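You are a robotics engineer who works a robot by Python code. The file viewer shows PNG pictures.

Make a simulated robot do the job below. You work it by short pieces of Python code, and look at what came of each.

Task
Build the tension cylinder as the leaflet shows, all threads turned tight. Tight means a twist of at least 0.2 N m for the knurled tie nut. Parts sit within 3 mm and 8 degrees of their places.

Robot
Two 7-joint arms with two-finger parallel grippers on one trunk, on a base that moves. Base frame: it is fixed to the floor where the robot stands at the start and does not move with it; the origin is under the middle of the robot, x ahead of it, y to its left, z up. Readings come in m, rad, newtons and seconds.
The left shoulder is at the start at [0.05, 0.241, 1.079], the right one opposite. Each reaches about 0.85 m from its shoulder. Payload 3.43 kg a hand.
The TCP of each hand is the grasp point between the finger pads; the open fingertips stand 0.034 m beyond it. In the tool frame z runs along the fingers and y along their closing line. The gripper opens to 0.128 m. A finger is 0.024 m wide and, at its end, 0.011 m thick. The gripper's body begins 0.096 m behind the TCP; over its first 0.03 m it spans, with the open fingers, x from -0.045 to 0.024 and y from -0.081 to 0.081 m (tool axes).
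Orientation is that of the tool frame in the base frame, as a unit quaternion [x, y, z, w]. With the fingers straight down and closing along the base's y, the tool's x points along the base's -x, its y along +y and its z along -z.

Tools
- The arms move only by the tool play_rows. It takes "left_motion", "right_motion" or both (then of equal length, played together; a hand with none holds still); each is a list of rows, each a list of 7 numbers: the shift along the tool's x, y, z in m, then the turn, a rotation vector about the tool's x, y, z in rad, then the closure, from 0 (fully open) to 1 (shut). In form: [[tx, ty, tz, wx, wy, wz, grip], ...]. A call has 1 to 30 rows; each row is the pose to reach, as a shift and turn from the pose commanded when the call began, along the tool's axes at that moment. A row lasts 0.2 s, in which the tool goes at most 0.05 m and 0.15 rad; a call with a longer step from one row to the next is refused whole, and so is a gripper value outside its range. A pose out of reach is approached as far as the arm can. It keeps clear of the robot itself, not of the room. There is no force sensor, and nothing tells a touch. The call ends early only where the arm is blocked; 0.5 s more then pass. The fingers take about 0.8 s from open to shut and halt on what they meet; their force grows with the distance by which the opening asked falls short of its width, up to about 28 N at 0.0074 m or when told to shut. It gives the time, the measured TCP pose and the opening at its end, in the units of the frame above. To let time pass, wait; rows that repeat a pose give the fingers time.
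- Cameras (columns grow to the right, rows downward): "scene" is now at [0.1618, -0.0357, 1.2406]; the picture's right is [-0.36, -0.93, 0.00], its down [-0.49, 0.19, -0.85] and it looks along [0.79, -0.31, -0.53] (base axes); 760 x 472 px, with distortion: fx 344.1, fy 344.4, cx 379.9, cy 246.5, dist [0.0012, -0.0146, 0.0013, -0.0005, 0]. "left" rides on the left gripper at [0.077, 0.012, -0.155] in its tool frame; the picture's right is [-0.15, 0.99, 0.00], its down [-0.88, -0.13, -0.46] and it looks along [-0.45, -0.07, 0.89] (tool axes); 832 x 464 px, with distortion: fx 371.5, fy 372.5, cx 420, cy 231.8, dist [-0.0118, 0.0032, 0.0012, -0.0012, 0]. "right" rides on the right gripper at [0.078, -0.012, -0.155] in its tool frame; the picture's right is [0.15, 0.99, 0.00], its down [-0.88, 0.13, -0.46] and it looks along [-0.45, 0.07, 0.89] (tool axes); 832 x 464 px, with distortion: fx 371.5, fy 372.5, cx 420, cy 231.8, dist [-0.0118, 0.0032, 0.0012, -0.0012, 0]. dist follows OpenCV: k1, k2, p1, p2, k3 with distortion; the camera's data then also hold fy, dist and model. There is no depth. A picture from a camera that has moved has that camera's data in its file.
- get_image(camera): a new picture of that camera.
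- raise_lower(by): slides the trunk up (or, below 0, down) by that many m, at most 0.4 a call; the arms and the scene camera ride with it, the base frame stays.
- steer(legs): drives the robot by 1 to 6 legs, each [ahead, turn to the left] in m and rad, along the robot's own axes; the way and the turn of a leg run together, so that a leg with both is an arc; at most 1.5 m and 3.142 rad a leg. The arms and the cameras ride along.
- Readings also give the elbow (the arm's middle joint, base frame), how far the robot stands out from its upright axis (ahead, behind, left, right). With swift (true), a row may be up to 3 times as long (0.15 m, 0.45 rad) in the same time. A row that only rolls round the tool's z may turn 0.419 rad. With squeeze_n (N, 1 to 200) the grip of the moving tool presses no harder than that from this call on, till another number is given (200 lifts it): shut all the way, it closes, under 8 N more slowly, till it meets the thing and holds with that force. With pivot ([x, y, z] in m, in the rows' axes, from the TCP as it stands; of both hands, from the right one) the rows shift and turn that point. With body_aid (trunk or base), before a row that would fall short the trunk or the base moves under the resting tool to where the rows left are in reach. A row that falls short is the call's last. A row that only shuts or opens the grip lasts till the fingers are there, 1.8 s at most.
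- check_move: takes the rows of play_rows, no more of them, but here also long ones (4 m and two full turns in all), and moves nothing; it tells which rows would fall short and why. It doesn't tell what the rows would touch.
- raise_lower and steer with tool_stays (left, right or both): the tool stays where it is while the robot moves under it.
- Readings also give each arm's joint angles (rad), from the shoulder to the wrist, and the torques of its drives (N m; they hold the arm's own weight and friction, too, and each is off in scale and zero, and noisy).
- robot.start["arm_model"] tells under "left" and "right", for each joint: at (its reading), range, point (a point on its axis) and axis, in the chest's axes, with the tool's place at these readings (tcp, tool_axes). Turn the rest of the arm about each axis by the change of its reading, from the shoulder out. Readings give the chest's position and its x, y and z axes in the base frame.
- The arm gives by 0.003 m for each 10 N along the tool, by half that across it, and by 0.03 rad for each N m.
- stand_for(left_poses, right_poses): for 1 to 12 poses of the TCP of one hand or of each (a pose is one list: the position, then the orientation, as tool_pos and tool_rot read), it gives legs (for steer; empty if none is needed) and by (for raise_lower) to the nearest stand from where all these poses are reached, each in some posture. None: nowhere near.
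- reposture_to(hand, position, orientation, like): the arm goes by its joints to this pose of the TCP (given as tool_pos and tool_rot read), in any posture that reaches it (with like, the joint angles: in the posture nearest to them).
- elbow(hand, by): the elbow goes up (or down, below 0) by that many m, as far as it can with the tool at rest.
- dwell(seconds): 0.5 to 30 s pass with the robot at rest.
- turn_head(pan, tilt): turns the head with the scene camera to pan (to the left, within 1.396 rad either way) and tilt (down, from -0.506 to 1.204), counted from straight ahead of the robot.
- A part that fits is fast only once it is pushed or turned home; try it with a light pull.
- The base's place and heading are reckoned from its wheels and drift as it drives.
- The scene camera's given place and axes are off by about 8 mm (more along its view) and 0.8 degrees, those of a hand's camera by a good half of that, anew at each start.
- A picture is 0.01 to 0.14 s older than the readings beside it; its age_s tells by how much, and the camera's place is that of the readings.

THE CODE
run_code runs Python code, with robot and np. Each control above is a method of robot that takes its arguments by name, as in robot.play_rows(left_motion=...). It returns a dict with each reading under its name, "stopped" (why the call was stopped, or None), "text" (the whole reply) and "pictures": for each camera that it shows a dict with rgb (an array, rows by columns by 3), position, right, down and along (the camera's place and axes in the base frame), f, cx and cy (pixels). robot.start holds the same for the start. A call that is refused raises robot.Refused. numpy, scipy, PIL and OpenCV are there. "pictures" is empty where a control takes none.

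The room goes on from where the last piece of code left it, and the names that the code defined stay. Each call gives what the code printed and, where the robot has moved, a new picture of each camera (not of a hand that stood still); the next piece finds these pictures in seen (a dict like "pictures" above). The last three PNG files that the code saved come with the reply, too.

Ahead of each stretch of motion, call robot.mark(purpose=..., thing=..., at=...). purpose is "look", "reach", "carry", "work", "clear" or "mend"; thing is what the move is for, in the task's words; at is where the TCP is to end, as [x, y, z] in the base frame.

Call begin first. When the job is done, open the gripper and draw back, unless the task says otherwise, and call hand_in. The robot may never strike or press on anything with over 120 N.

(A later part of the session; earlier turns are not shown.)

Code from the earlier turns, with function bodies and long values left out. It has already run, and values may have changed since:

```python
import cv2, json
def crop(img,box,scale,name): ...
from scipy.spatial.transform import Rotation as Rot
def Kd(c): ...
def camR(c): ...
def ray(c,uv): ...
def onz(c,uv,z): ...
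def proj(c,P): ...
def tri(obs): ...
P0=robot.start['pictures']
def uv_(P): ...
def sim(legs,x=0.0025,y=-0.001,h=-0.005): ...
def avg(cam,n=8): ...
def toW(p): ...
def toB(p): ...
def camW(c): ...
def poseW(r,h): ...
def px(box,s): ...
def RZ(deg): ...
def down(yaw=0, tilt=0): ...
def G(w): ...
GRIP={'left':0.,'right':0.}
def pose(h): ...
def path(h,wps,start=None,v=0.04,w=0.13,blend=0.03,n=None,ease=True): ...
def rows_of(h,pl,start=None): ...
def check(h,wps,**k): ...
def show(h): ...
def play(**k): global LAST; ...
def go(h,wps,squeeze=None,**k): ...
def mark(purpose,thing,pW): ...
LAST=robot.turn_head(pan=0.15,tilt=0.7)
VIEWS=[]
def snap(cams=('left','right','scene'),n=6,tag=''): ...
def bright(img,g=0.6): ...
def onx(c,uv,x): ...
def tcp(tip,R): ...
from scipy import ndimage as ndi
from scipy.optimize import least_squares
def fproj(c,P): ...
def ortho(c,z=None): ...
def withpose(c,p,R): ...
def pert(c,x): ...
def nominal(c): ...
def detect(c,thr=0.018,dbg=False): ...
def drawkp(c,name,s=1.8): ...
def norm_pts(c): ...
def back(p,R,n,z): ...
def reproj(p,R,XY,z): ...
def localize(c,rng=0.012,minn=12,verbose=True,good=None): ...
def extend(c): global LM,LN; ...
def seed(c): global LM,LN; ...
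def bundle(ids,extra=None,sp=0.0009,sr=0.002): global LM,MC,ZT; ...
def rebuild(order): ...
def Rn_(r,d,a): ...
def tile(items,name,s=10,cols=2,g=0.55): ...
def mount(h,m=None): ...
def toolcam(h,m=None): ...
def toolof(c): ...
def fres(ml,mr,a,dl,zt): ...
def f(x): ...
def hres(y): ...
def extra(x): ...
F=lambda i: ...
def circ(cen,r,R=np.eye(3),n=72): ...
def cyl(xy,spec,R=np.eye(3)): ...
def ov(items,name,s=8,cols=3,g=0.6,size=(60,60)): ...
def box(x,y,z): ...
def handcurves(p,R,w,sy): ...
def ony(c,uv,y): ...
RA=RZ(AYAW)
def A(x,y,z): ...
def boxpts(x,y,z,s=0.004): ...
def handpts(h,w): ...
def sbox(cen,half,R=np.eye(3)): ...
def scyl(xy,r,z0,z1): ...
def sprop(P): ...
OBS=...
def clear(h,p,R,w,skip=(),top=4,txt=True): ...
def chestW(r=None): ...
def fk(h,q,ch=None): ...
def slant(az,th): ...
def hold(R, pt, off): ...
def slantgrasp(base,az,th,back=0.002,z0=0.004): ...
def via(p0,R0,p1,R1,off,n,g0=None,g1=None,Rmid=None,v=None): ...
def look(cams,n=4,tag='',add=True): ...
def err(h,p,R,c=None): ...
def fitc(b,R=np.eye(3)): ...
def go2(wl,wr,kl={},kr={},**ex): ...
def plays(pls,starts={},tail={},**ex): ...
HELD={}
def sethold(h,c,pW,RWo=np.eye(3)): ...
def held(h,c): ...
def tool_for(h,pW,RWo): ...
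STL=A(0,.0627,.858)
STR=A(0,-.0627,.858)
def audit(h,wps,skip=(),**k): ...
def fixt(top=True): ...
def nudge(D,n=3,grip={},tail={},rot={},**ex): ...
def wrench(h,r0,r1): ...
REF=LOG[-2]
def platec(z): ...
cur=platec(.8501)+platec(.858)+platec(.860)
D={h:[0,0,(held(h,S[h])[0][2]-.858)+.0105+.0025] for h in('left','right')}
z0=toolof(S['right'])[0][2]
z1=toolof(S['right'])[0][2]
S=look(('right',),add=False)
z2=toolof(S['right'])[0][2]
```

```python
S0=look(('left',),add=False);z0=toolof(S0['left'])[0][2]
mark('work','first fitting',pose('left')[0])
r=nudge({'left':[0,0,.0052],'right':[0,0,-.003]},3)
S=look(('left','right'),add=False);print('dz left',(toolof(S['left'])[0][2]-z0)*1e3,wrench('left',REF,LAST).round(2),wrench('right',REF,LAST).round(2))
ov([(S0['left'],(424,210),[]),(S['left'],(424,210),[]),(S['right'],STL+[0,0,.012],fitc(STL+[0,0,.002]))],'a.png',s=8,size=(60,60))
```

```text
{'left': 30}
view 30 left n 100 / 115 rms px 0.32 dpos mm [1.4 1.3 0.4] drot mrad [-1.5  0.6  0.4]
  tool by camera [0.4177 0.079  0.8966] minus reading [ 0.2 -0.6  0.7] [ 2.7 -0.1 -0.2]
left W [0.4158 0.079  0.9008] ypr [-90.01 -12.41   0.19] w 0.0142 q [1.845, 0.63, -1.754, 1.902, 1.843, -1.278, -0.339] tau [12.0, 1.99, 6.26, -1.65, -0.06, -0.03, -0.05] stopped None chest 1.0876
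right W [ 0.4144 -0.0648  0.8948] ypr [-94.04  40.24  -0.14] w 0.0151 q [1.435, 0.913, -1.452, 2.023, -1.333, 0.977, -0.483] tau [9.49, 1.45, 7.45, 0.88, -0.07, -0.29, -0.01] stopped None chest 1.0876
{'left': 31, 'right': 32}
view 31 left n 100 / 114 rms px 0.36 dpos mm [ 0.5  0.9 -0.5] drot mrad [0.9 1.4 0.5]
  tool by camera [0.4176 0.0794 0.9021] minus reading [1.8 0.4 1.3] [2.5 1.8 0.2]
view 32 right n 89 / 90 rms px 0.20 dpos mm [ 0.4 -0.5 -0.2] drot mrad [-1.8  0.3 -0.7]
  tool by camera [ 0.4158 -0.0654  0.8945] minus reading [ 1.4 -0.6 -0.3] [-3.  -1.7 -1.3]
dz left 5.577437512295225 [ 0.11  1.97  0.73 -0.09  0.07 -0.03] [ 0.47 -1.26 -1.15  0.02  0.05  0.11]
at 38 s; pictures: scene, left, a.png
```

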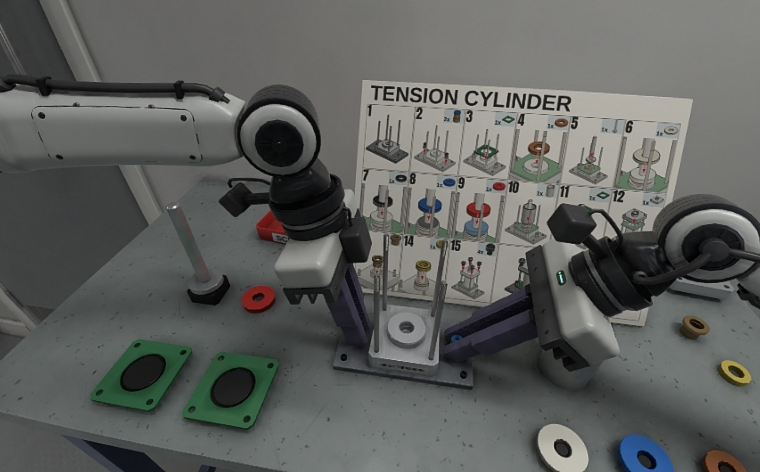

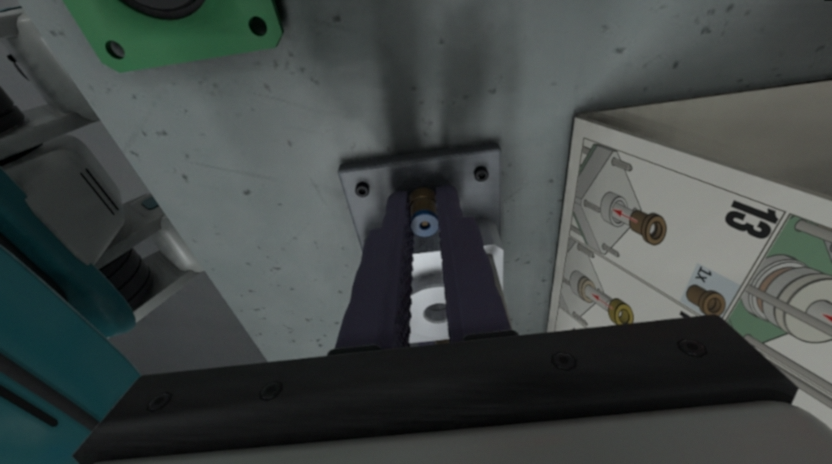

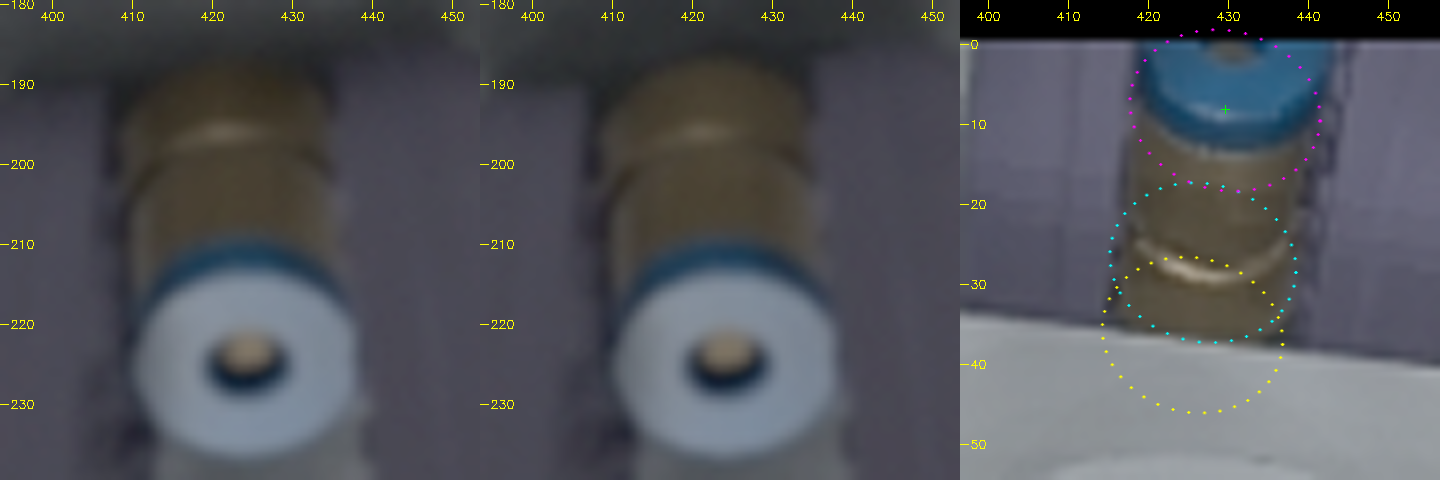

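```python
def edgefit(views,model,x0,sig,rng=3.0,iters=4,verbose=True,pol=None,minstr=4):
    """model(x)-> list of (points Nx3, tangents Nx3); fits x to the strongest colour edges near the projections"""
    x=np.array(x0,float);sig=np.array(sig,float)
    for it in range(iters):
        data=[]
        for c in views:
            cf=c.get('fit') or nominal(c);P,T=model(x,c)
            u=np.stack(fproj(cf,P)[:2],1);t=np.stack(fproj(cf,P+1e-4*T)[:2],1)-u;t/=np.linalg.norm(t,axis=1,keepdims=True)+1e-12;nrm=np.c_[-t[:,1],t[:,0]]
            rr=max(rng*(0.6**it),1.6);s=np.arange(-rr-.5,rr+.51,.25);Q=u[:,None]+nrm[:,None]*s[None,:,None]
            img=cv2.GaussianBlur(np.sqrt(c['rgb'].astype(np.float32))*16,(0,0),0.6)
            prof=np.stack([ndi.map_coordinates(img[...,k],[Q[...,1],Q[...,0]],order=3 if False else 1,mode='nearest') for k in range(3)],-1)
            g=np.linalg.norm(prof[:,4:]-prof[:,:-4],axis=2);sc=s[2:-2];k=g.argmax(1);ok=(k>0)&(k<len(sc)-1)&(g.max(1)>minstr)
            ok&=(u[:,0]>3)&(u[:,1]>3)&(u[:,0]<c['rgb'].shape[1]-4)&(u[:,1]<c['rgb'].shape[0]-4)
            k=np.clip(k,1,len(sc)-2);i=np.arange(len(k));den=g[i,k-1]-2*g[i,k]+g[i,k+1];off=sc[k]+.25*np.where(den<-1e-6,.5*(g[i,k-1]-g[i,k+1])/np.minimum(den,-1e-6),0)
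            data.append((c,cf,ok,(u+nrm*off[:,None])[ok],nrm[ok]))
        def f(y):
            xx=x0+y*sig;o=[]
            for c,cf,ok,q,nrm in data:
                P,T=model(xx,c);e=((np.stack(fproj(cf,P[ok])[:2],1)-q)*nrm).sum(1)/0.35;o.append(np.sign(e)*np.sqrt(np.log1p(e*e))*0.7)
            return np.r_[np.concatenate(o),y]
        so=least_squares(f,(x-x0)/sig);x=x0+so.x*sig
    if verbose:
        sd=np.sqrt(np.diag(np.linalg.inv(so.jac.T@so.jac)))*sig
        es=[np.abs(((np.stack(fproj(cf,model(x,c)[0][ok])[:2],1)-q)*nrm).sum(1)) for c,cf,ok,q,nrm in data]
        print('fit',np.round(x*1e3,2),'+-',np.round(sd*1e3,2),'inl',[(int((e<.5).sum()),len(e)) for e in es])
    return x
def cpt(cen,r,R=np.eye(3),n=48,a0=0,a1=360):
    t=np.radians(np.linspace(a0,a1,n,endpoint=False));return np.array(cen)+np.c_[r*np.cos(t),r*np.sin(t),0*t]@R.T,np.c_[-np.sin(t),np.cos(t),0*t]@R.T
def lpt(a,b,n=15):
    a,b=np.array(a),np.array(b);return a+(b-a)*np.linspace(0,1,n)[:,None],np.tile((b-a)/np.linalg.norm(b-a),(n,1))
def cat(L): return np.vstack([l[0] for l in L]),np.vstack([l[1] for l in L])
SG=[(-1,-1),(-1,1),(1,1),(1,-1)]
def gasket(cen,R,half,rh,pitch=.032,rc=None):
    L=[cpt(cen+R@[sx*pitch,sy*pitch,0],rh,R,16) for sx,sy in SG]
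    for k in range(4):
        Q=R@RZ(90*k);L.append(lpt(cen+Q@[half,-.033,0],cen+Q@[half,.033,0],20))
    if rc: L.append(cpt(cen,rc,R))
    return cat(L)
def gm(x,c): return gasket(x[:3],RZ(np.degrees(x[3])),x[4],x[5],x[6])
GK={}
for nm,u,vs in(('g2',(230,384),(0,1,5,7,14,16)),('g1',(139.5,370),(0,5,10,7,16,8))):
    p=onz(F(7),u,.864);print(p)
    x=edgefit([VIEWS[i] for i in vs],gm,np.r_[p,0,.0415,.0036,.032],[.003,.003,.004,.03,.002,.001,.001],rng=5,iters=5);GK[nm]=x
x=GK['g2'];P=gm(x,None)[0]
ov([(VIEWS[i],x[:3],[np.repeat(P,2,0),circ(x[:3],.0245)]) for i in(0,1,14,7)],'a.png',s=5,size=(130,110),cols=2)
```

```text
[0.3257 0.2013 0.864 ]
fit [328.62 202.78 861.87  -4.36  40.91   3.46  31.95] +- [0.03 0.03 0.04 0.81 0.03 0.03 0.03] inl [(140, 144), (118, 127), (103, 141), (136, 143), (53, 61), (138, 142)]
[0.3252 0.3134 0.864 ]
fit [329.17 317.58 861.83  -4.75  40.89   3.4   31.94] +- [0.03 0.03 0.03 0.93 0.03 0.04 0.04] inl [(104, 127), (107, 128), (107, 135), (144, 144), (140, 143), (141, 141)]
at 38 s; pictures: a.png
```

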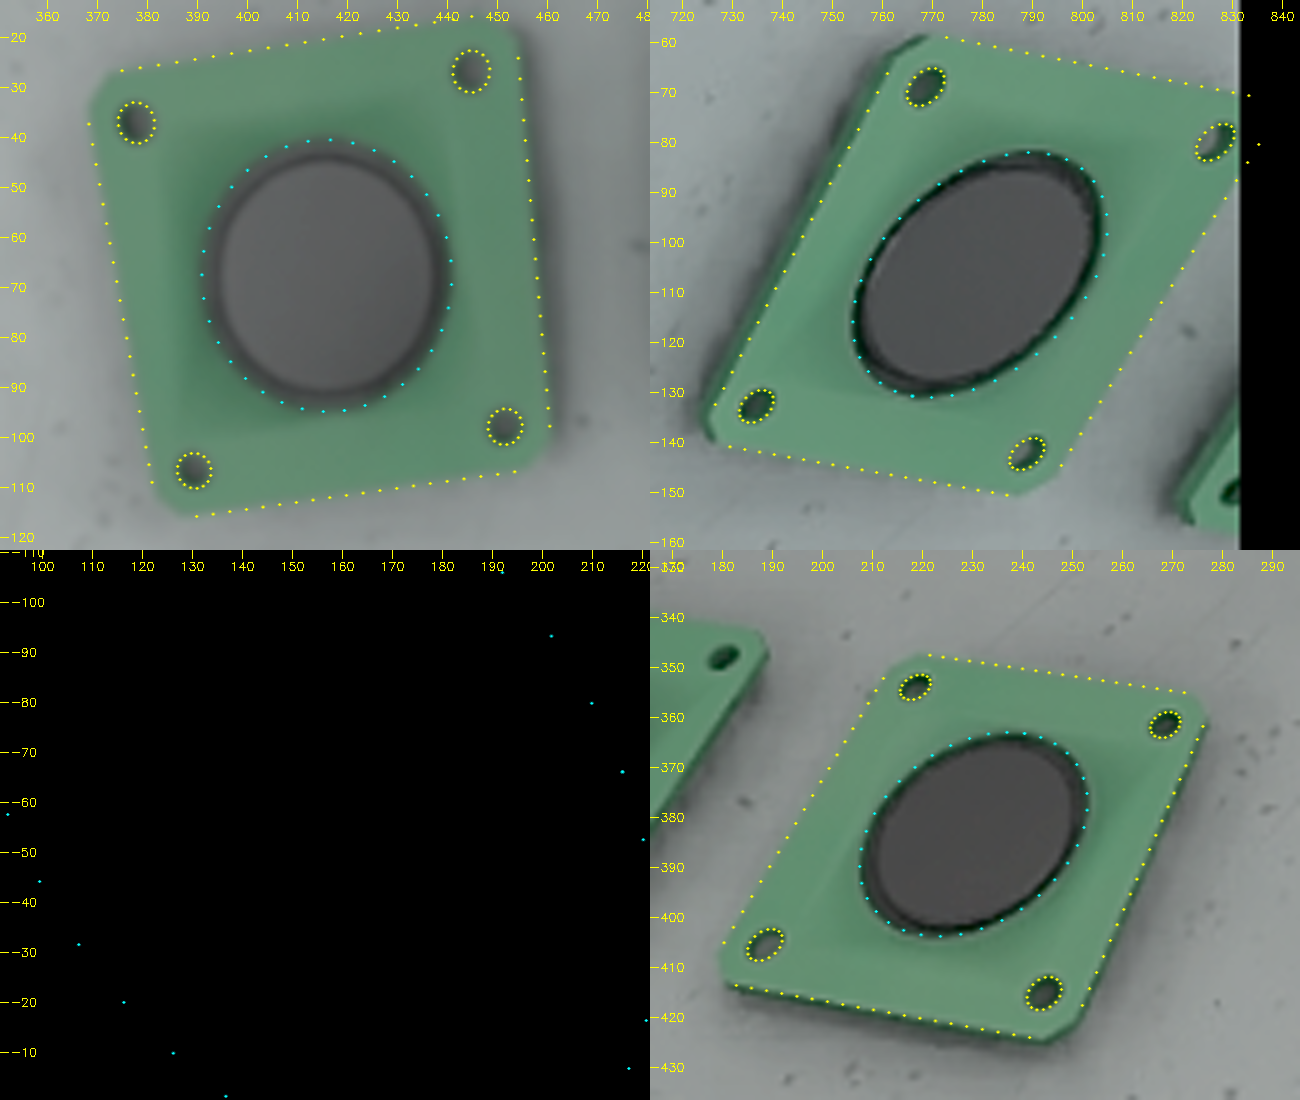

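```python
def seq(h,steps,start):
    """steps: ('m',wps,kw) or ('g',grip); one list of rows from one start pose"""
    out=[];cur=start;g0=GRIP[h]
    for s in steps:
        if s[0]=='g': out.append((cur[0],cur[1],s[1]));GRIP[h]=s[1]
        else:
            pl=path(h,s[1],start=cur,**(s[2] if len(s)>2 else {}));out+=pl;cur=pl[-1][:2];GRIP[h]=pl[-1][2]
    GRIP[h]=g0;return out
def auditpl(h,pl,start,skip=(),wmin=0,run=True):
    res=[]
    for i,(p,R,g) in enumerate(pl):
        res+=[(d,n,o,i) for d,n,o in clear(h,p,R,max(wmin,.128*(1-g)),skip=skip,txt=False)[:5]]
    res.sort();seen_=set();o=[]
    for d,n,ob,i in res:
        if (n,ob) not in seen_: seen_.add((n,ob));o.append('%s/%s %.0f@%d'%(n,ob,d*1e3,i))
    rr=rows_of(h,pl,start)
    if len(rr)>30: rr=[rr[int(i)] for i in np.linspace(0,len(rr)-1,30)]
    t=robot.check_move(**{h+'_motion':rr})['text'];print(h,len(pl),'rows:',' '.join(o[:6]),'|',t)
    return t.startswith('every row')
sl=toolof(S['left']);Rv=down(-90,0);ZF=0.8833
top=A(0,.0627+.003,ZF)
pl=seq('left',[('m',[(sl[0]+[0,0,-.0062],None,None,.004)],dict(ease=False)),('g',G(.026)),
  ('m',[(sl[0]+[0,0.002,.014],None,None,.015),(tcp(top+[0,0,.006],Rv),Rv,None,.015)],dict(blend=.005)),('g',1.),
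  ('m',[(tcp(top+[0,0,-.016],Rv),Rv,None,.005)],dict(ease=False))],sl)
if auditpl('left',pl[:-4],sl,wmin=0):
    mark('work','first fitting',tcp(top,Rv))
    r=plays({'left':pl},{'left':sl})
    S=look(('left','right'),add=False);p,R=toolof(S['left']);print('tip',p+.034*R[:,2],wrench('left',REF,LAST).round(1))
    ov([(S['right'],STL+[0,0,.012],fitc(STL+[0,0,.002]))],'a.png',s=8,size=(70,70))
```

```text
left 10 rows: tip/plate 2@2 tip/bolt2 5@2 tip/bolt1 5@2 tip/block 7@2 body/tie1 9@9 body/tie2 9@9 | every row is in reach
left W [0.4169 0.078  0.9171] ypr [-90.13   0.     0.92] w 0.0 q [1.93, 0.459, -1.784, 1.815, 1.861, -1.447, -0.267] tau [-1.16, -0.89, -4.17, 0.53, -0.75, 1.32, 0.03] stopped None chest 1.0874
{'left': 33, 'right': 34}
view 33 left n 101 / 128 rms px 0.24 dpos mm [0.3 0.6 0.7] drot mrad [-0.7  1.3 -0.7]
  tool by camera [0.4172 0.0774 0.9188] minus reading [ 0.3 -0.6  1.7] [1.  2.4 1.6]
view 34 right n 88 / 89 rms px 0.18 dpos mm [ 0.8 -1.7  0.5] drot mrad [-0.3  0.2 -1.6]
  tool by camera [ 0.4155 -0.0654  0.8945] minus reading [ 1.3 -0.6 -0.4] [-0.9 -0.7  0.5]
tip [0.4177 0.0774 0.8848] [  4.6  -2.5 -37.9  -0.1   0.1   0.1]
at 42 s; pictures: scene, left, a.png
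```

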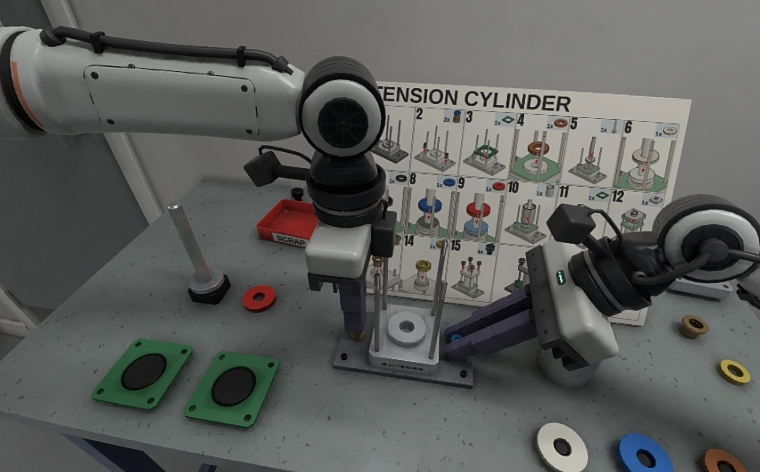

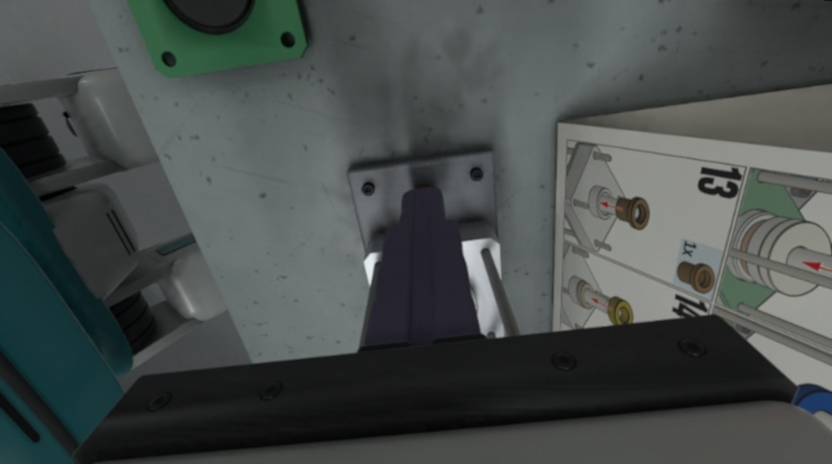

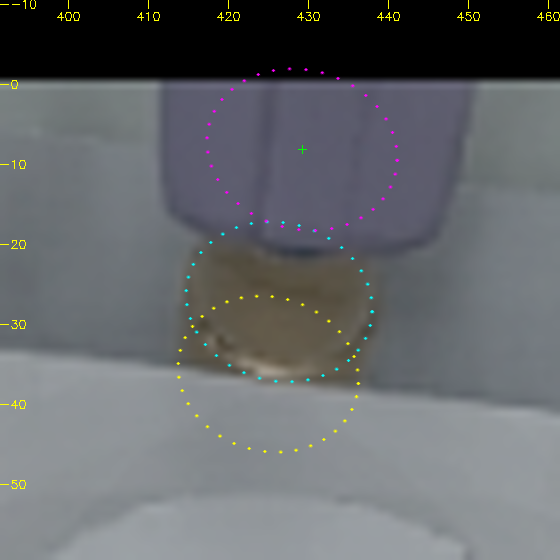

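```python
cl=pl[-1][:2]
g2=GK['g2'];Rg=down(-90+np.degrees(g2[3]),0)
pgk=tcp([g2[0],g2[1],0.856],Rg)
pl=seq('left',[('m',[(tcp(top+[0,0.002,.012],Rv),Rv,None,.02),(tcp(top+[-0.01,.045,.03],Rv),Rv,.9),(pgk+[0,0,.03],Rg,G(.1),.03)],dict(blend=.015))],cl)
if auditpl('left',pl[2:],cl):
    mark('reach','first gasket',pgk+[0,0,.03])
    r=plays({'left':pl},{'left':cl})
sr=toolof(S['right']);topR=A(0,-.0627-.003,ZF+.001);Rt=down(-90,8)
pr=seq('right',[('g',G(.025)),('m',[(sr[0]+[0,-0.003,.018],None,None,.015),(tcp(topR+[0,-0.003,.014],down(-90,25)),down(-90,25),None,.015),(tcp(topR+[0,0,.006],Rv),Rv,None,.015)],dict(blend=.005)),('g',1.),
  ('m',[(tcp(topR+[0,0,-.016],Rv),Rv,None,.005)],dict(ease=False))],sr)
if auditpl('right',pr[:-4],sr,wmin=0):
    mark('work','second fitting',tcp(topR,Rv))
    r=plays({'right':pr},{'right':sr})
    S=look(('left','right','scene'));p,R=toolof(S['right']);print('tip',p+.034*R[:,2],wrench('right',REF,LAST).round(1))
    err('left',pgk+[0,0,.03],Rg,S['left'])
```

```text
left 6 rows: bump/tie1 34@0 tip/table 36@5 bump/tie2 38@0 tip/bolt1 46@0 body/tie1 48@0 body/tie2 48@0 | every row is in reach
left W [0.3287 0.2035 0.9178] ypr [-90.28   0.09   0.31] w 0.0994 q [2.014, 0.965, -1.805, 2.288, 1.841, -1.511, -0.293] tau [8.72, -0.92, 5.22, -2.09, -0.07, -0.01, -0.05] stopped None chest 1.0888
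right 12 rows: tip/plate 3@0 tip/block 5@0 tip/bolt0 6@0 tip/bolt3 6@0 bump/barrel 9@0 body/tie3 10@11 | every row is in reach
right W [ 0.4176 -0.0512  0.9188] ypr [-89.97   0.14   0.21] w 0.0 q [1.787, 0.386, -1.618, 1.747, -1.367, 1.569, -0.215] tau [-1.08, -3.12, -3.09, 0.91, -0.63, -1.53, 0.0] stopped None chest 1.0851
{'left': 35, 'right': 36, 'scene': 37}
view 35 left n 78 / 88 rms px 0.22 dpos mm [ 1.3 -0.1  0.7] drot mrad [ 2.2  0.  -1.3]
  tool by camera [0.3277 0.2007 0.9194] minus reading [ 0.8 -1.4  1.3] [ 1.2 -0.1  0.1]
view 36 right n 74 / 78 rms px 0.19 dpos mm [-0.1 -1.5  0.2] drot mrad [-0.3 -1.3  0.3]
  tool by camera [ 0.4179 -0.051   0.9189] minus reading [0.3 0.2 0.1] [-1.1 -0.6  1. ]
view 37 scene n 240 / 258 rms px 0.13 dpos mm [ 0.3 -0.2  0.1] drot mrad [-0.1  0.   0.3]
tip [ 0.4181 -0.0509  0.8849] [  5.    3.8 -35.4  -0.2   0.2   0. ]
left err mm [-0.9 -2.1 -0.6] mrad [ 6.4 -3.1 -5. ]
at 48 s; pictures: scene, right, left
```

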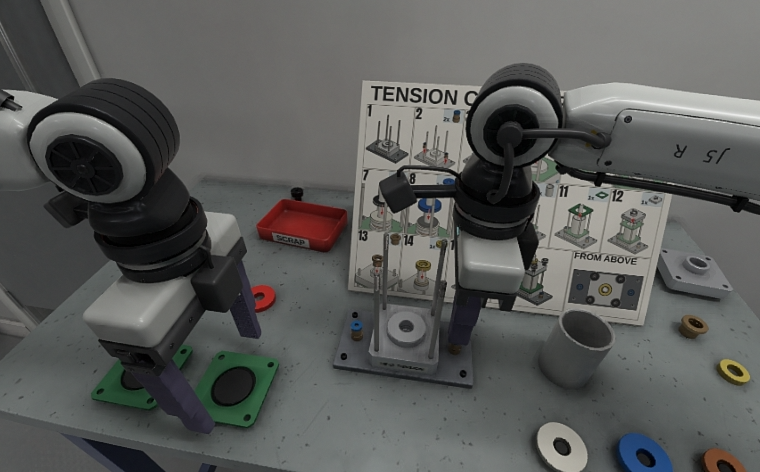

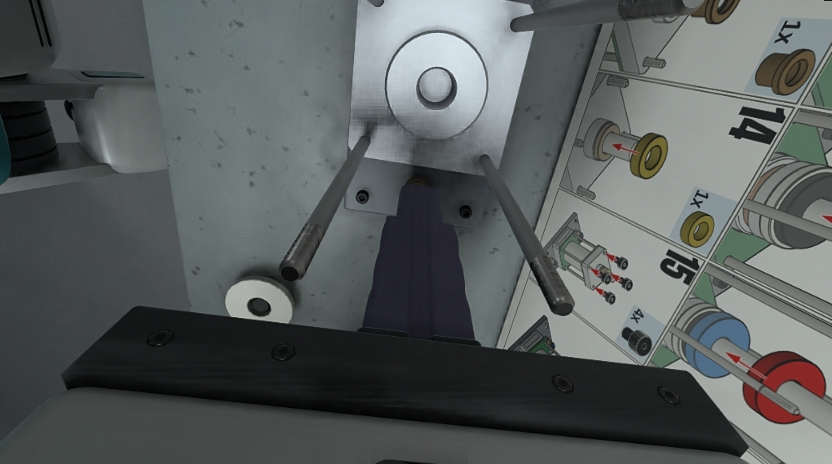

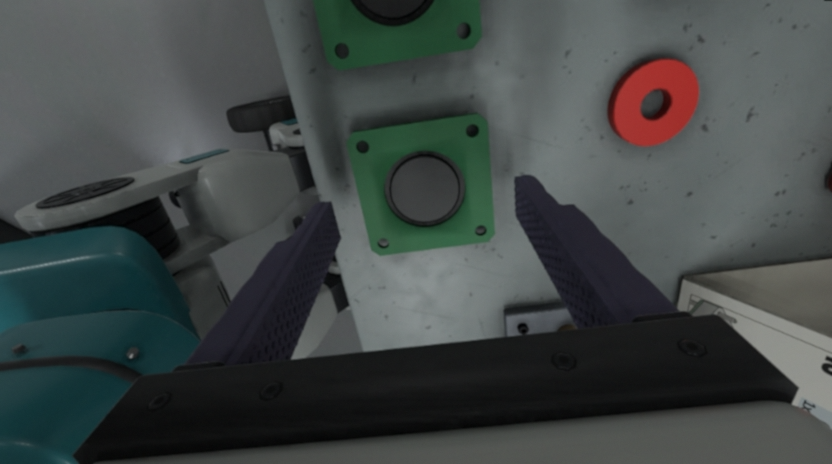

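```python
cr=pr[-1][:2]
def dm(x,c): return cat([cpt(x[:3],x[3]),cpt(x[:3],x[4],n=24)])
DS={}
for nm,obs,vs,r0 in(('white',[(1,(442.5,34)),(7,(565.5,446.5))],(0,1,7,16,36,9),(.0235,.008)),('blue',[(1,(359,20)),(9,(259,430))],(0,1,7,16,37,9),(.0235,.008)),('orange',[(1,(274,5)),(9,(301,377.5))],(1,7,16,37,9),(.02,.008)),('black',[(9,(332.7,337))],(1,9),(.0235,.008)),('red',[(0,(460,193)),(7,(257,294))],(0,1,3,7,35,8),(.0235,.008))):
    p=tri([(F(i),u) for i,u in obs])[0] if len(obs)>1 else onz(F(obs[0][0]),obs[0][1],.864)
    print(nm,p);DS[nm]=edgefit([VIEWS[i] for i in vs],dm,np.r_[p,r0],[.002,.002,.002,.003,.002],rng=3.5,iters=5)
def dc(x,t=None): return [circ(x[:3],x[3]),circ(x[:3],x[4])]+([circ(x[:3]-[0,0,t],x[3])] if t else [])
ov([(VIEWS[9],DS[n][:3],dc(DS[n])) for n in('blue','orange','black')]+[(VIEWS[36],DS['white'][:3],dc(DS['white'])),(VIEWS[7],DS['white'][:3],dc(DS['white'])),(VIEWS[7],DS['red'][:3],dc(DS['red']))],'a.png',s=7,size=(70,70),g=.55)
crop(bright(P0['scene']['rgb']),(425,285,635,350),7,'b.png')
ov([(VIEWS[36],(440,160),fixt())],'c.png',s=4,size=(320,320),g=.8)
```

```text
white [ 0.3162 -0.1567  0.8619]
fit [ 316.96 -156.34  863.74   24.06    8.39] +- [0.04 0.06 0.09 0.04 0.05] inl [(53, 72), (70, 72), (63, 64), (60, 61), (56, 57), (0, 0)]
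blue [ 0.3167 -0.2365  0.863 ]
fit [ 316.69 -236.39  865.44   23.96    8.49] +- [0.08 0.09 0.15 0.05 0.05] inl [(22, 26), (44, 55), (53, 55), (49, 49), (54, 55), (68, 71)]
orange [ 0.3161 -0.3165  0.8602]
fit [ 316.25 -316.27  863.43   19.85    8.7 ] +- [0.12 0.15 0.21 0.08 0.09] inl [(35, 39), (33, 36), (30, 32), (31, 36), (61, 72)]
black [ 0.3128 -0.3928  0.864 ]
fit [ 315.84 -396.22  862.03   21.37    8.87] +- [0.21 0.35 0.46 0.14 0.22] inl [(14, 17), (58, 64)]
red [0.4666 0.2341 0.8544]
fit [464.97 233.11 858.54  23.45   8.39] +- [0.05 0.04 0.08 0.04 0.05] inl [(58, 64), (66, 70), (57, 71), (64, 69), (69, 71), (70, 72)]
at 48 s; pictures: a.png, b.png, c.png
```

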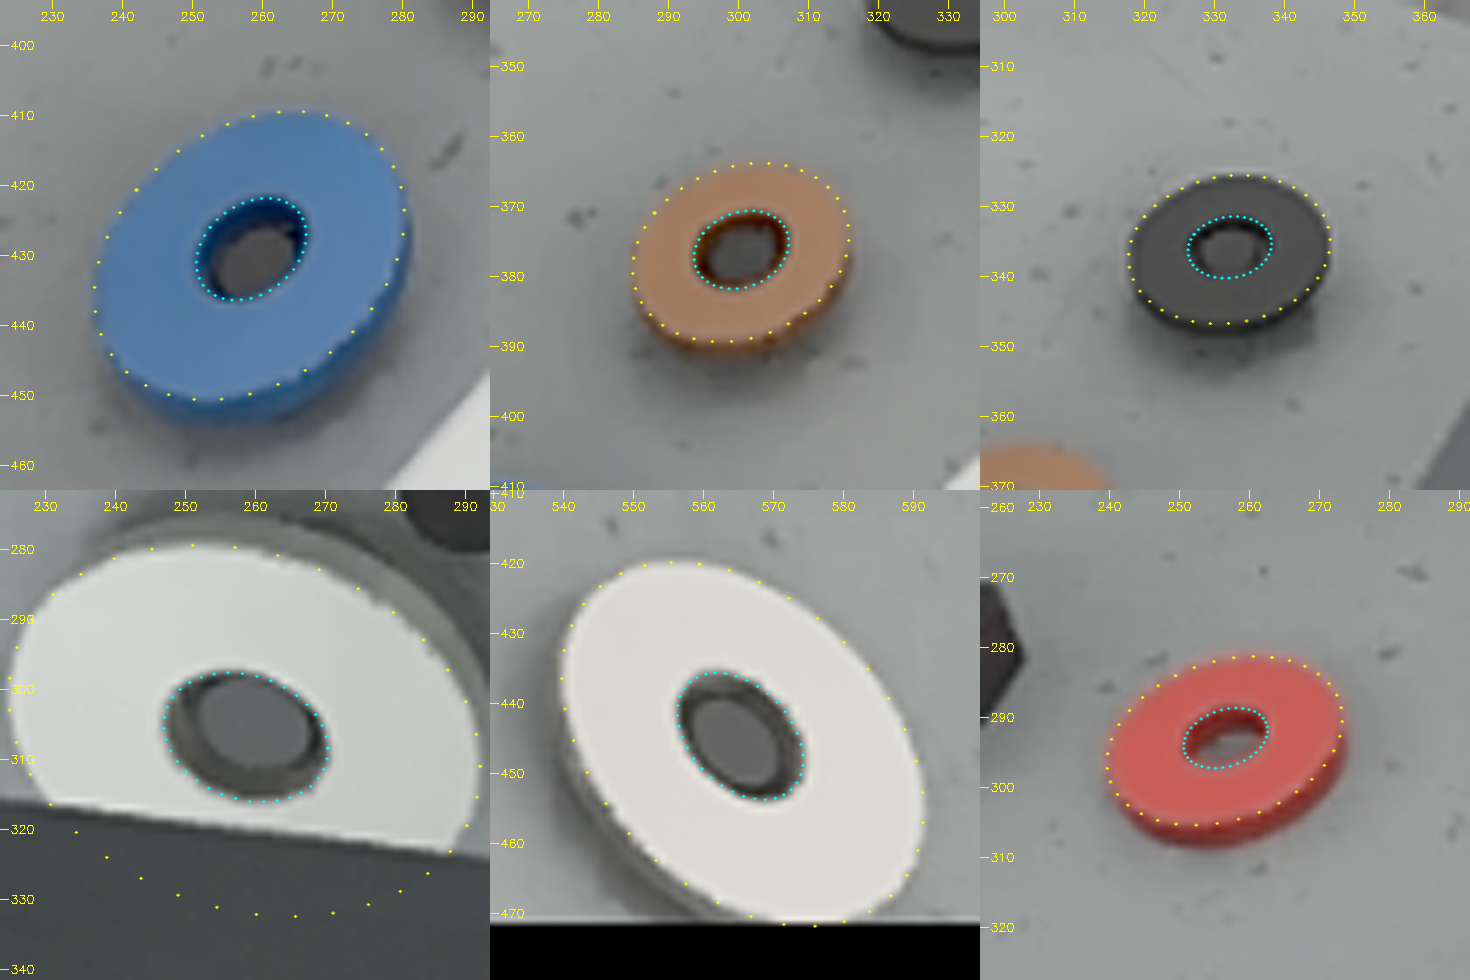

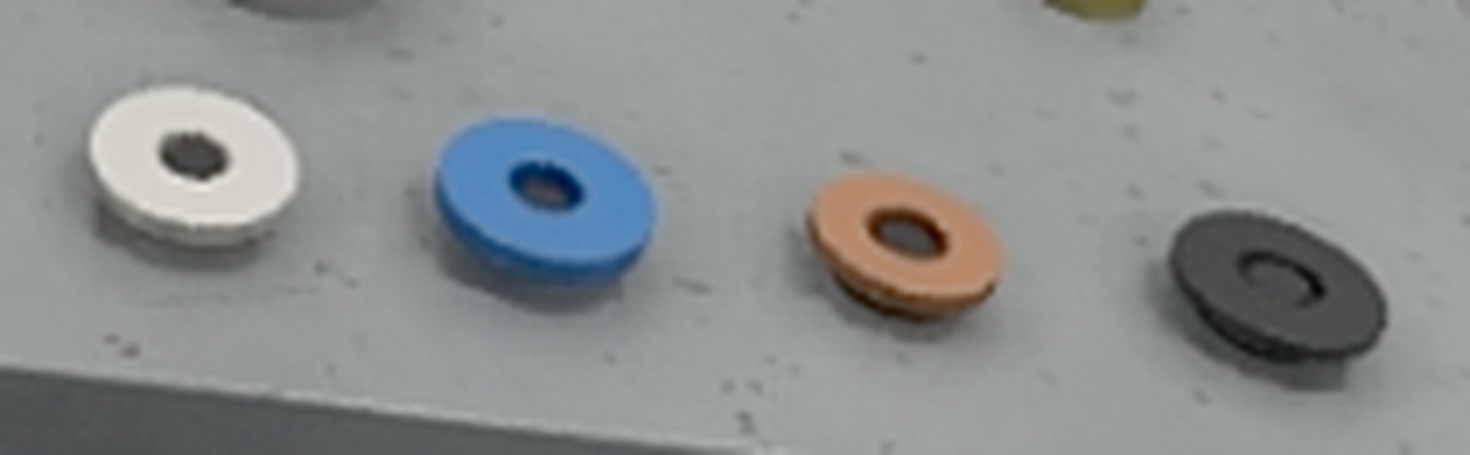

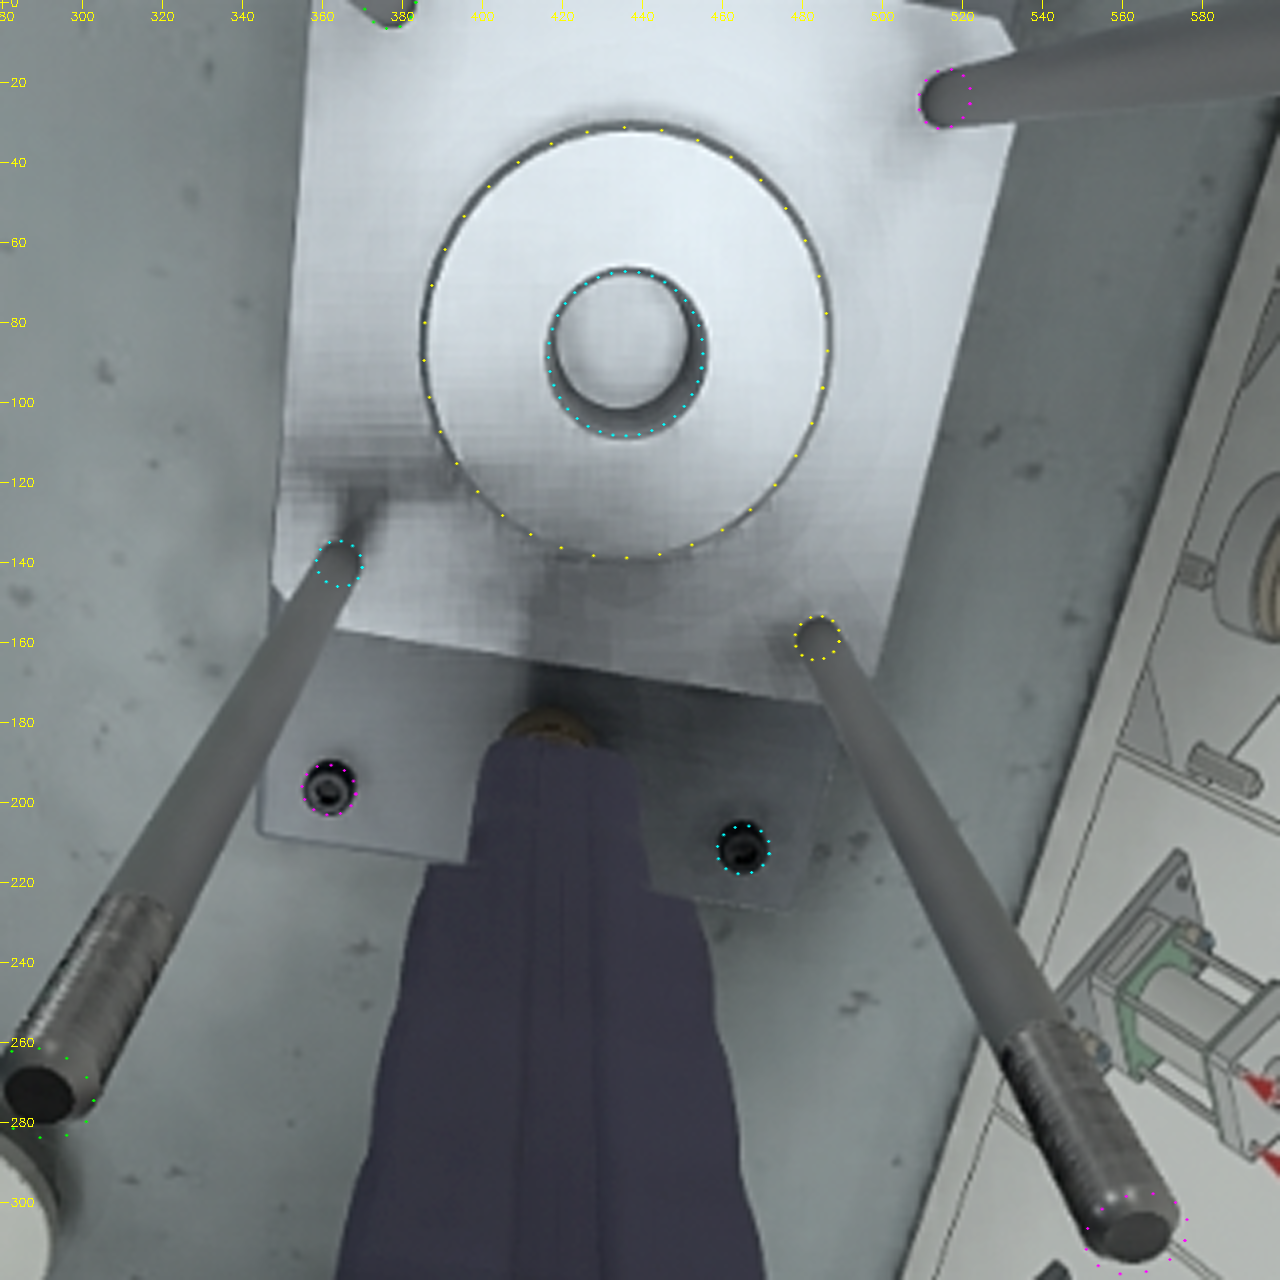

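```python
def both(pl,pr,sl,sr,**ex):
    n=max(len(pl),len(pr));pl=pl+[pl[-1]]*(n-len(pl));pr=pr+[pr[-1]]*(n-len(pr))
    return plays({'left':pl,'right':pr},{'left':sl,'right':sr},**ex)
sl=toolof(S['left'])
o=DS['orange'];por=tcp([o[0],o[1],0.859],Rv)
pr=seq('right',[('m',[(tcp(topR+[0,-0.002,.015],Rv),Rv,None,.02),(tcp([.39,-.11,.96],Rv),Rv,.9),(tcp([.335,-.26,.955],Rv),Rv,G(.06)),(por+[0,0,.025],Rv,G(.056),.03)],dict(blend=.03))],cr)
pl=seq('left',[('m',[(pgk+[0,0,.012],Rg,None,.008),(pgk,Rg,None,.004)],dict(n=len(pr)))],sl)
pl.append(pl[-1][:2]+(1.,))
if auditpl('right',pr[1:],cr) and auditpl('left',pl[:-1],sl):
    mark('reach','first gasket and orange ring',pgk)
    r=both(pl,pr,sl,cr)
    S=look(('left','right'));err('left',pgk,Rg,S['left']);err('right',por+[0,0,.025],Rv,S['right'])
    def gm2(x,c): return gasket(x[:3],Rot.from_rotvec(x[3:6]).as_matrix(),.0409,.00345,.032,.0244)
    x=edgefit([S['left']],gm2,np.r_[g2[:3],0,0,g2[3]],[.002,.002,.0005,.01,.01,.03],rng=4,iters=5)
    ov([(S['left'],x[:3],[np.repeat(gm2(x,0)[0],2,0)])],'a.png',s=5,size=(220,190))
```

```text
right 12 rows: body/tie3 15@0 body/tie0 15@0 tip/block 17@0 finger/tie0 25@0 finger/tie3 26@0 tip/barrel 27@5 | every row is in reach
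left 13 rows: tip/table 6@12 finger/table 47@12 tip/plate 93@10 tip/bolt1 100@3 finger/plate 101@12 tip/rodbase 110@2 | every row is in reach
left W [0.3291 0.2054 0.8901] ypr [-89.97  -0.21   0.14] w 0.0809 q [1.974, 0.976, -1.864, 2.304, 1.766, -1.452, -0.288] tau [8.93, -0.5, 5.35, -1.49, -0.09, 0.04, -0.03] stopped None chest 1.0873
right W [ 0.3171 -0.3147  0.9169] ypr [-89.97   0.01  -0.26] w 0.0559 q [1.803, 1.375, -1.559, 2.295, -1.375, 1.721, -0.639] tau [6.1, -1.89, 6.47, -0.29, -0.11, 0.05, -0.01] stopped None chest 1.0873
{'left': 38, 'right': 39}
view 38 left n 70 / 79 rms px 0.31 dpos mm [0.6 0.4 0.7] drot mrad [ 1.4 -0.3 -0.1]
  tool by camera [0.3297 0.2039 0.8899] minus reading [ 0.6 -1.5 -0.2] [ 0.4  2.  -1. ]
view 39 right n 98 / 119 rms px 0.25 dpos mm [-0.2 -0.4  1.3] drot mrad [-0.3  0.9 -1.8]
  tool by camera [ 0.3179 -0.3153  0.9181] minus reading [ 0.8 -0.5  1.2] [-2.  -1.3  2.1]
left err mm [ 1.1  1.2 -0.1] mrad [-3.3 -0.4  3.9]
right err mm [1.6 1.  0.1] mrad [-1.8  3.2  2.6]
fit [329.63 202.72 862.24   0.32 -10.96  -4.12] +- [0.05 0.08 0.18 3.05 4.33 1.49] inl [(124, 167)]
at 52 s; pictures: scene, right, left, a.png
```

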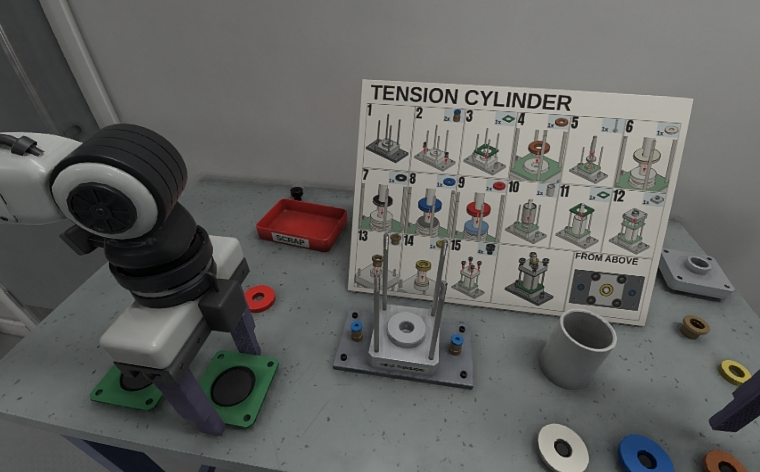

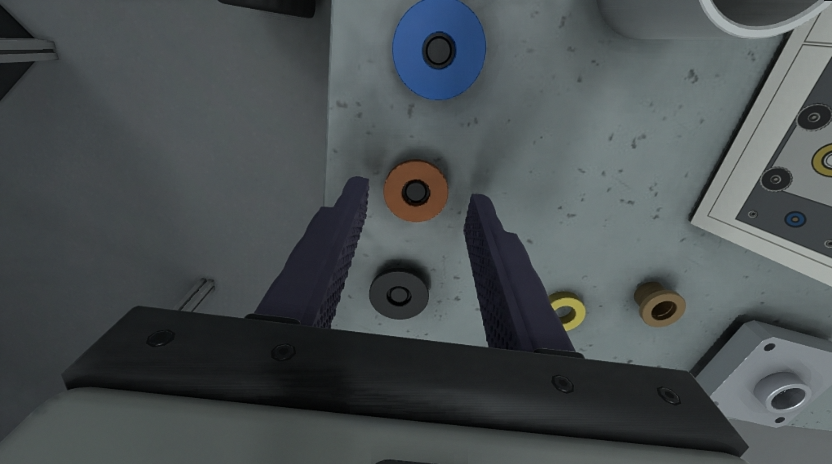

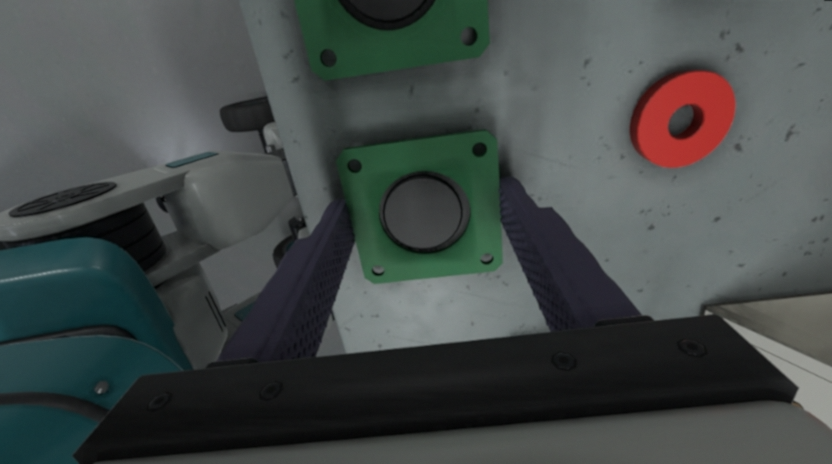

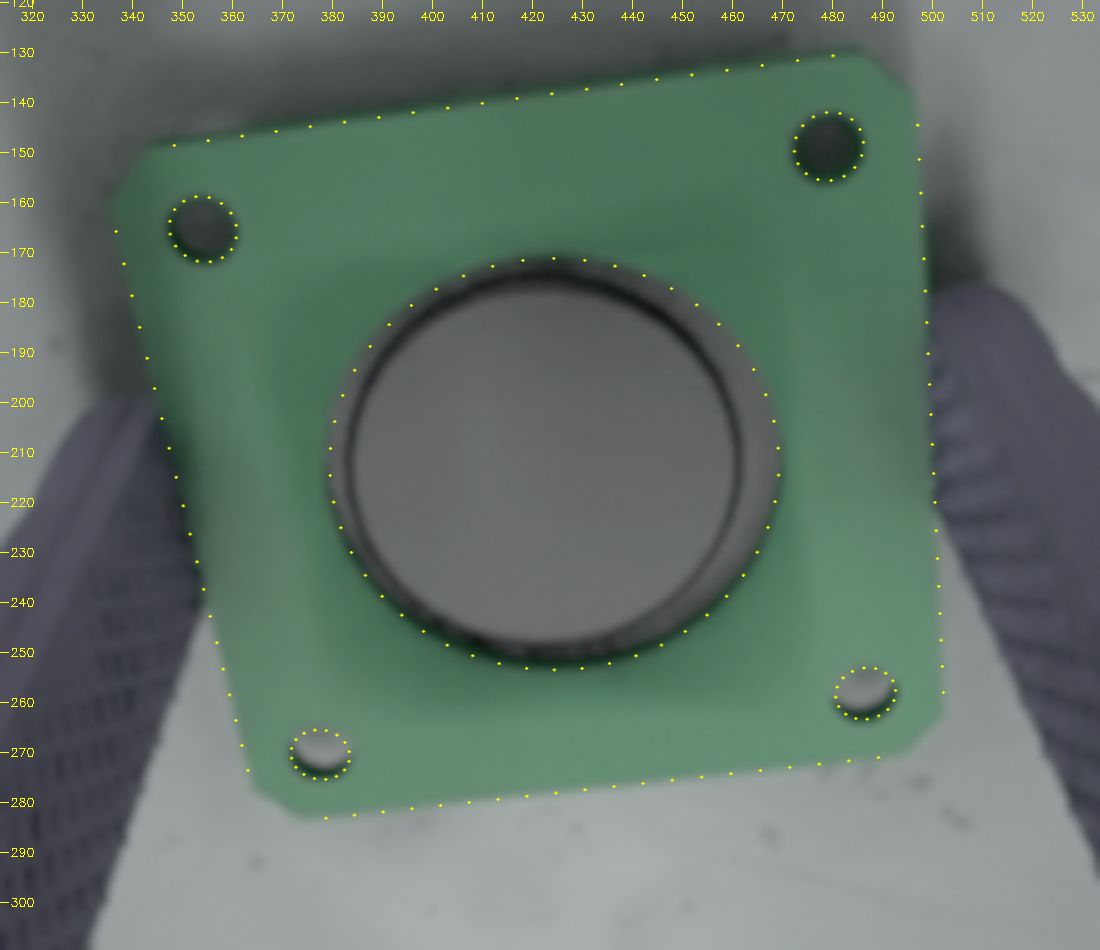

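```python
x=edgefit([S['left']],gm2,np.r_[g2[:2],.8619,0,0,g2[3]],[.002,.002,.0001,.001,.001,.03],rng=4,iters=5)
sethold('left',S['left'],x[:3],Rot.from_rotvec(x[3:]).as_matrix())
LOAD={'left':None,'right':None}
_hp=handpts
def handpts(h,w):
    d=_hp(h,w)
    if LOAD[h] is not None: d['load']=LOAD[h]@HELD[h][1].T+HELD[h][0]
    return d
LOAD['left']=boxpts((-.041,.041),(-.041,.041),(-.003,0))
OBS['g1']=sbox([.3292,.3176,.856],[.041,.041,.006])
for s in(1,-1): OBS['fit%d'%s]=scyl(A(0,.0627*s,0),.0075,.86,.884)
sl=toolof(S['left'])
pT,RT=tool_for('left',A(0,0,1.009+.003+.004),RA)
pl=seq('left',[('m',[(sl[0]+[0,0,.03],None,None,.02),(np.array([.36,.15,pT[2]+.012]),RT,None),(pT+[0,0.01,.02],RT,None,.035),(pT+[0,0,.01],RT,None,.012),(pT,RT,None,.007)],dict(blend=.03))],sl)
def toolview(c): 
    d=dict(c);d['fit']=toolcam(c['cam']);return d
def refit(h,c,model,sig,**k):
    p0,R0=HELD[h]
    def m(x,c_): return model(p0+R0@x[:3],R0@Rot.from_rotvec(x[3:]).as_matrix())
    x=edgefit([toolview(c)],m,np.zeros(6),sig,**k);return p0+R0@x[:3],R0@Rot.from_rotvec(x[3:]).as_matrix()
gmod=lambda p,R:gasket(p,R,.0409,.00345,.032,.0244)
def ties(z=1.009,r=.002): return [circ(A(.032*a,.032*b,z),r,n=30) for a,b in SG]
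def report(h,c,T,RT):
    p,R=held(h,c);print(h,'part minus place mm',np.round((p-T)*1e3,2),'mrad',np.round(Rot.from_matrix(R@RT.T).as_rotvec()*1e3,1));return p,R
if auditpl('left',pl,sl,wmin=.081):
    mark('carry','first gasket',pT)
    r=plays({'left':pl},{'left':sl})
    S=look(('left','scene'));refit('left',S['left'],gmod,[.001,.001,.0005,.01,.01,.01])
    p,R=report('left',S['left'],A(0,0,1.012),RA)
    ov([(S['left'],p,[np.repeat(gmod(p,R)[0],2,0)]+ties())],'a.png',s=5,size=(220,190))
    ov([(S['scene'],p,[np.repeat(gmod(p,R)[0],2,0)]+ties())],'b.png',s=7,size=(150,120))
```

```text
fit [329.65 202.62 861.94  -0.09  -0.24  -6.36] +- [0.05 0.05 0.09 0.94 0.98 1.41] inl [(122, 162)]
left in hand [-1.2233 -0.0392 28.0068]
left 14 rows: load/tie0 4@13 load/tie1 4@13 load/tie2 4@13 load/tie3 4@13 tip/table 12@0 load/table 15@0 | every row is in reach
left W [0.4164 0.0153 1.0425] ypr [-89.97  -0.16   0.04] w 0.0809 q [2.124, 0.239, -1.667, 1.506, 2.105, -1.641, -0.309] tau [12.67, 3.57, 5.81, -3.29, -0.04, -0.06, -0.06] stopped None chest 1.0867
{'left': 40, 'scene': 41}
view 40 left n 60 / 66 rms px 0.15 dpos mm [ 2.4 -0.6  0.1] drot mrad [ 1.6 -0.1  0.2]
  tool by camera [0.4178 0.0139 1.0439] minus reading [ 1.4 -1.4  1.4] [ 0.2  0.5 -1. ]
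view 41 scene n 293 / 324 rms px 0.13 dpos mm [ 0.2 -0.1 -0.1] drot mrad [-0.2 -0.4  0.3]
fit [ -0.03   0.44  -0.31 -16.83  -8.21   0.99] +- [0.06 0.08 0.19 3.62 5.74 1.69] inl [(94, 162)]
left part minus place mm [ 0.37 -0.22  3.9 ] mrad [ 0.7 -0.1 -2.8]
at 55 s; pictures: scene, left, a.png, b.png
```

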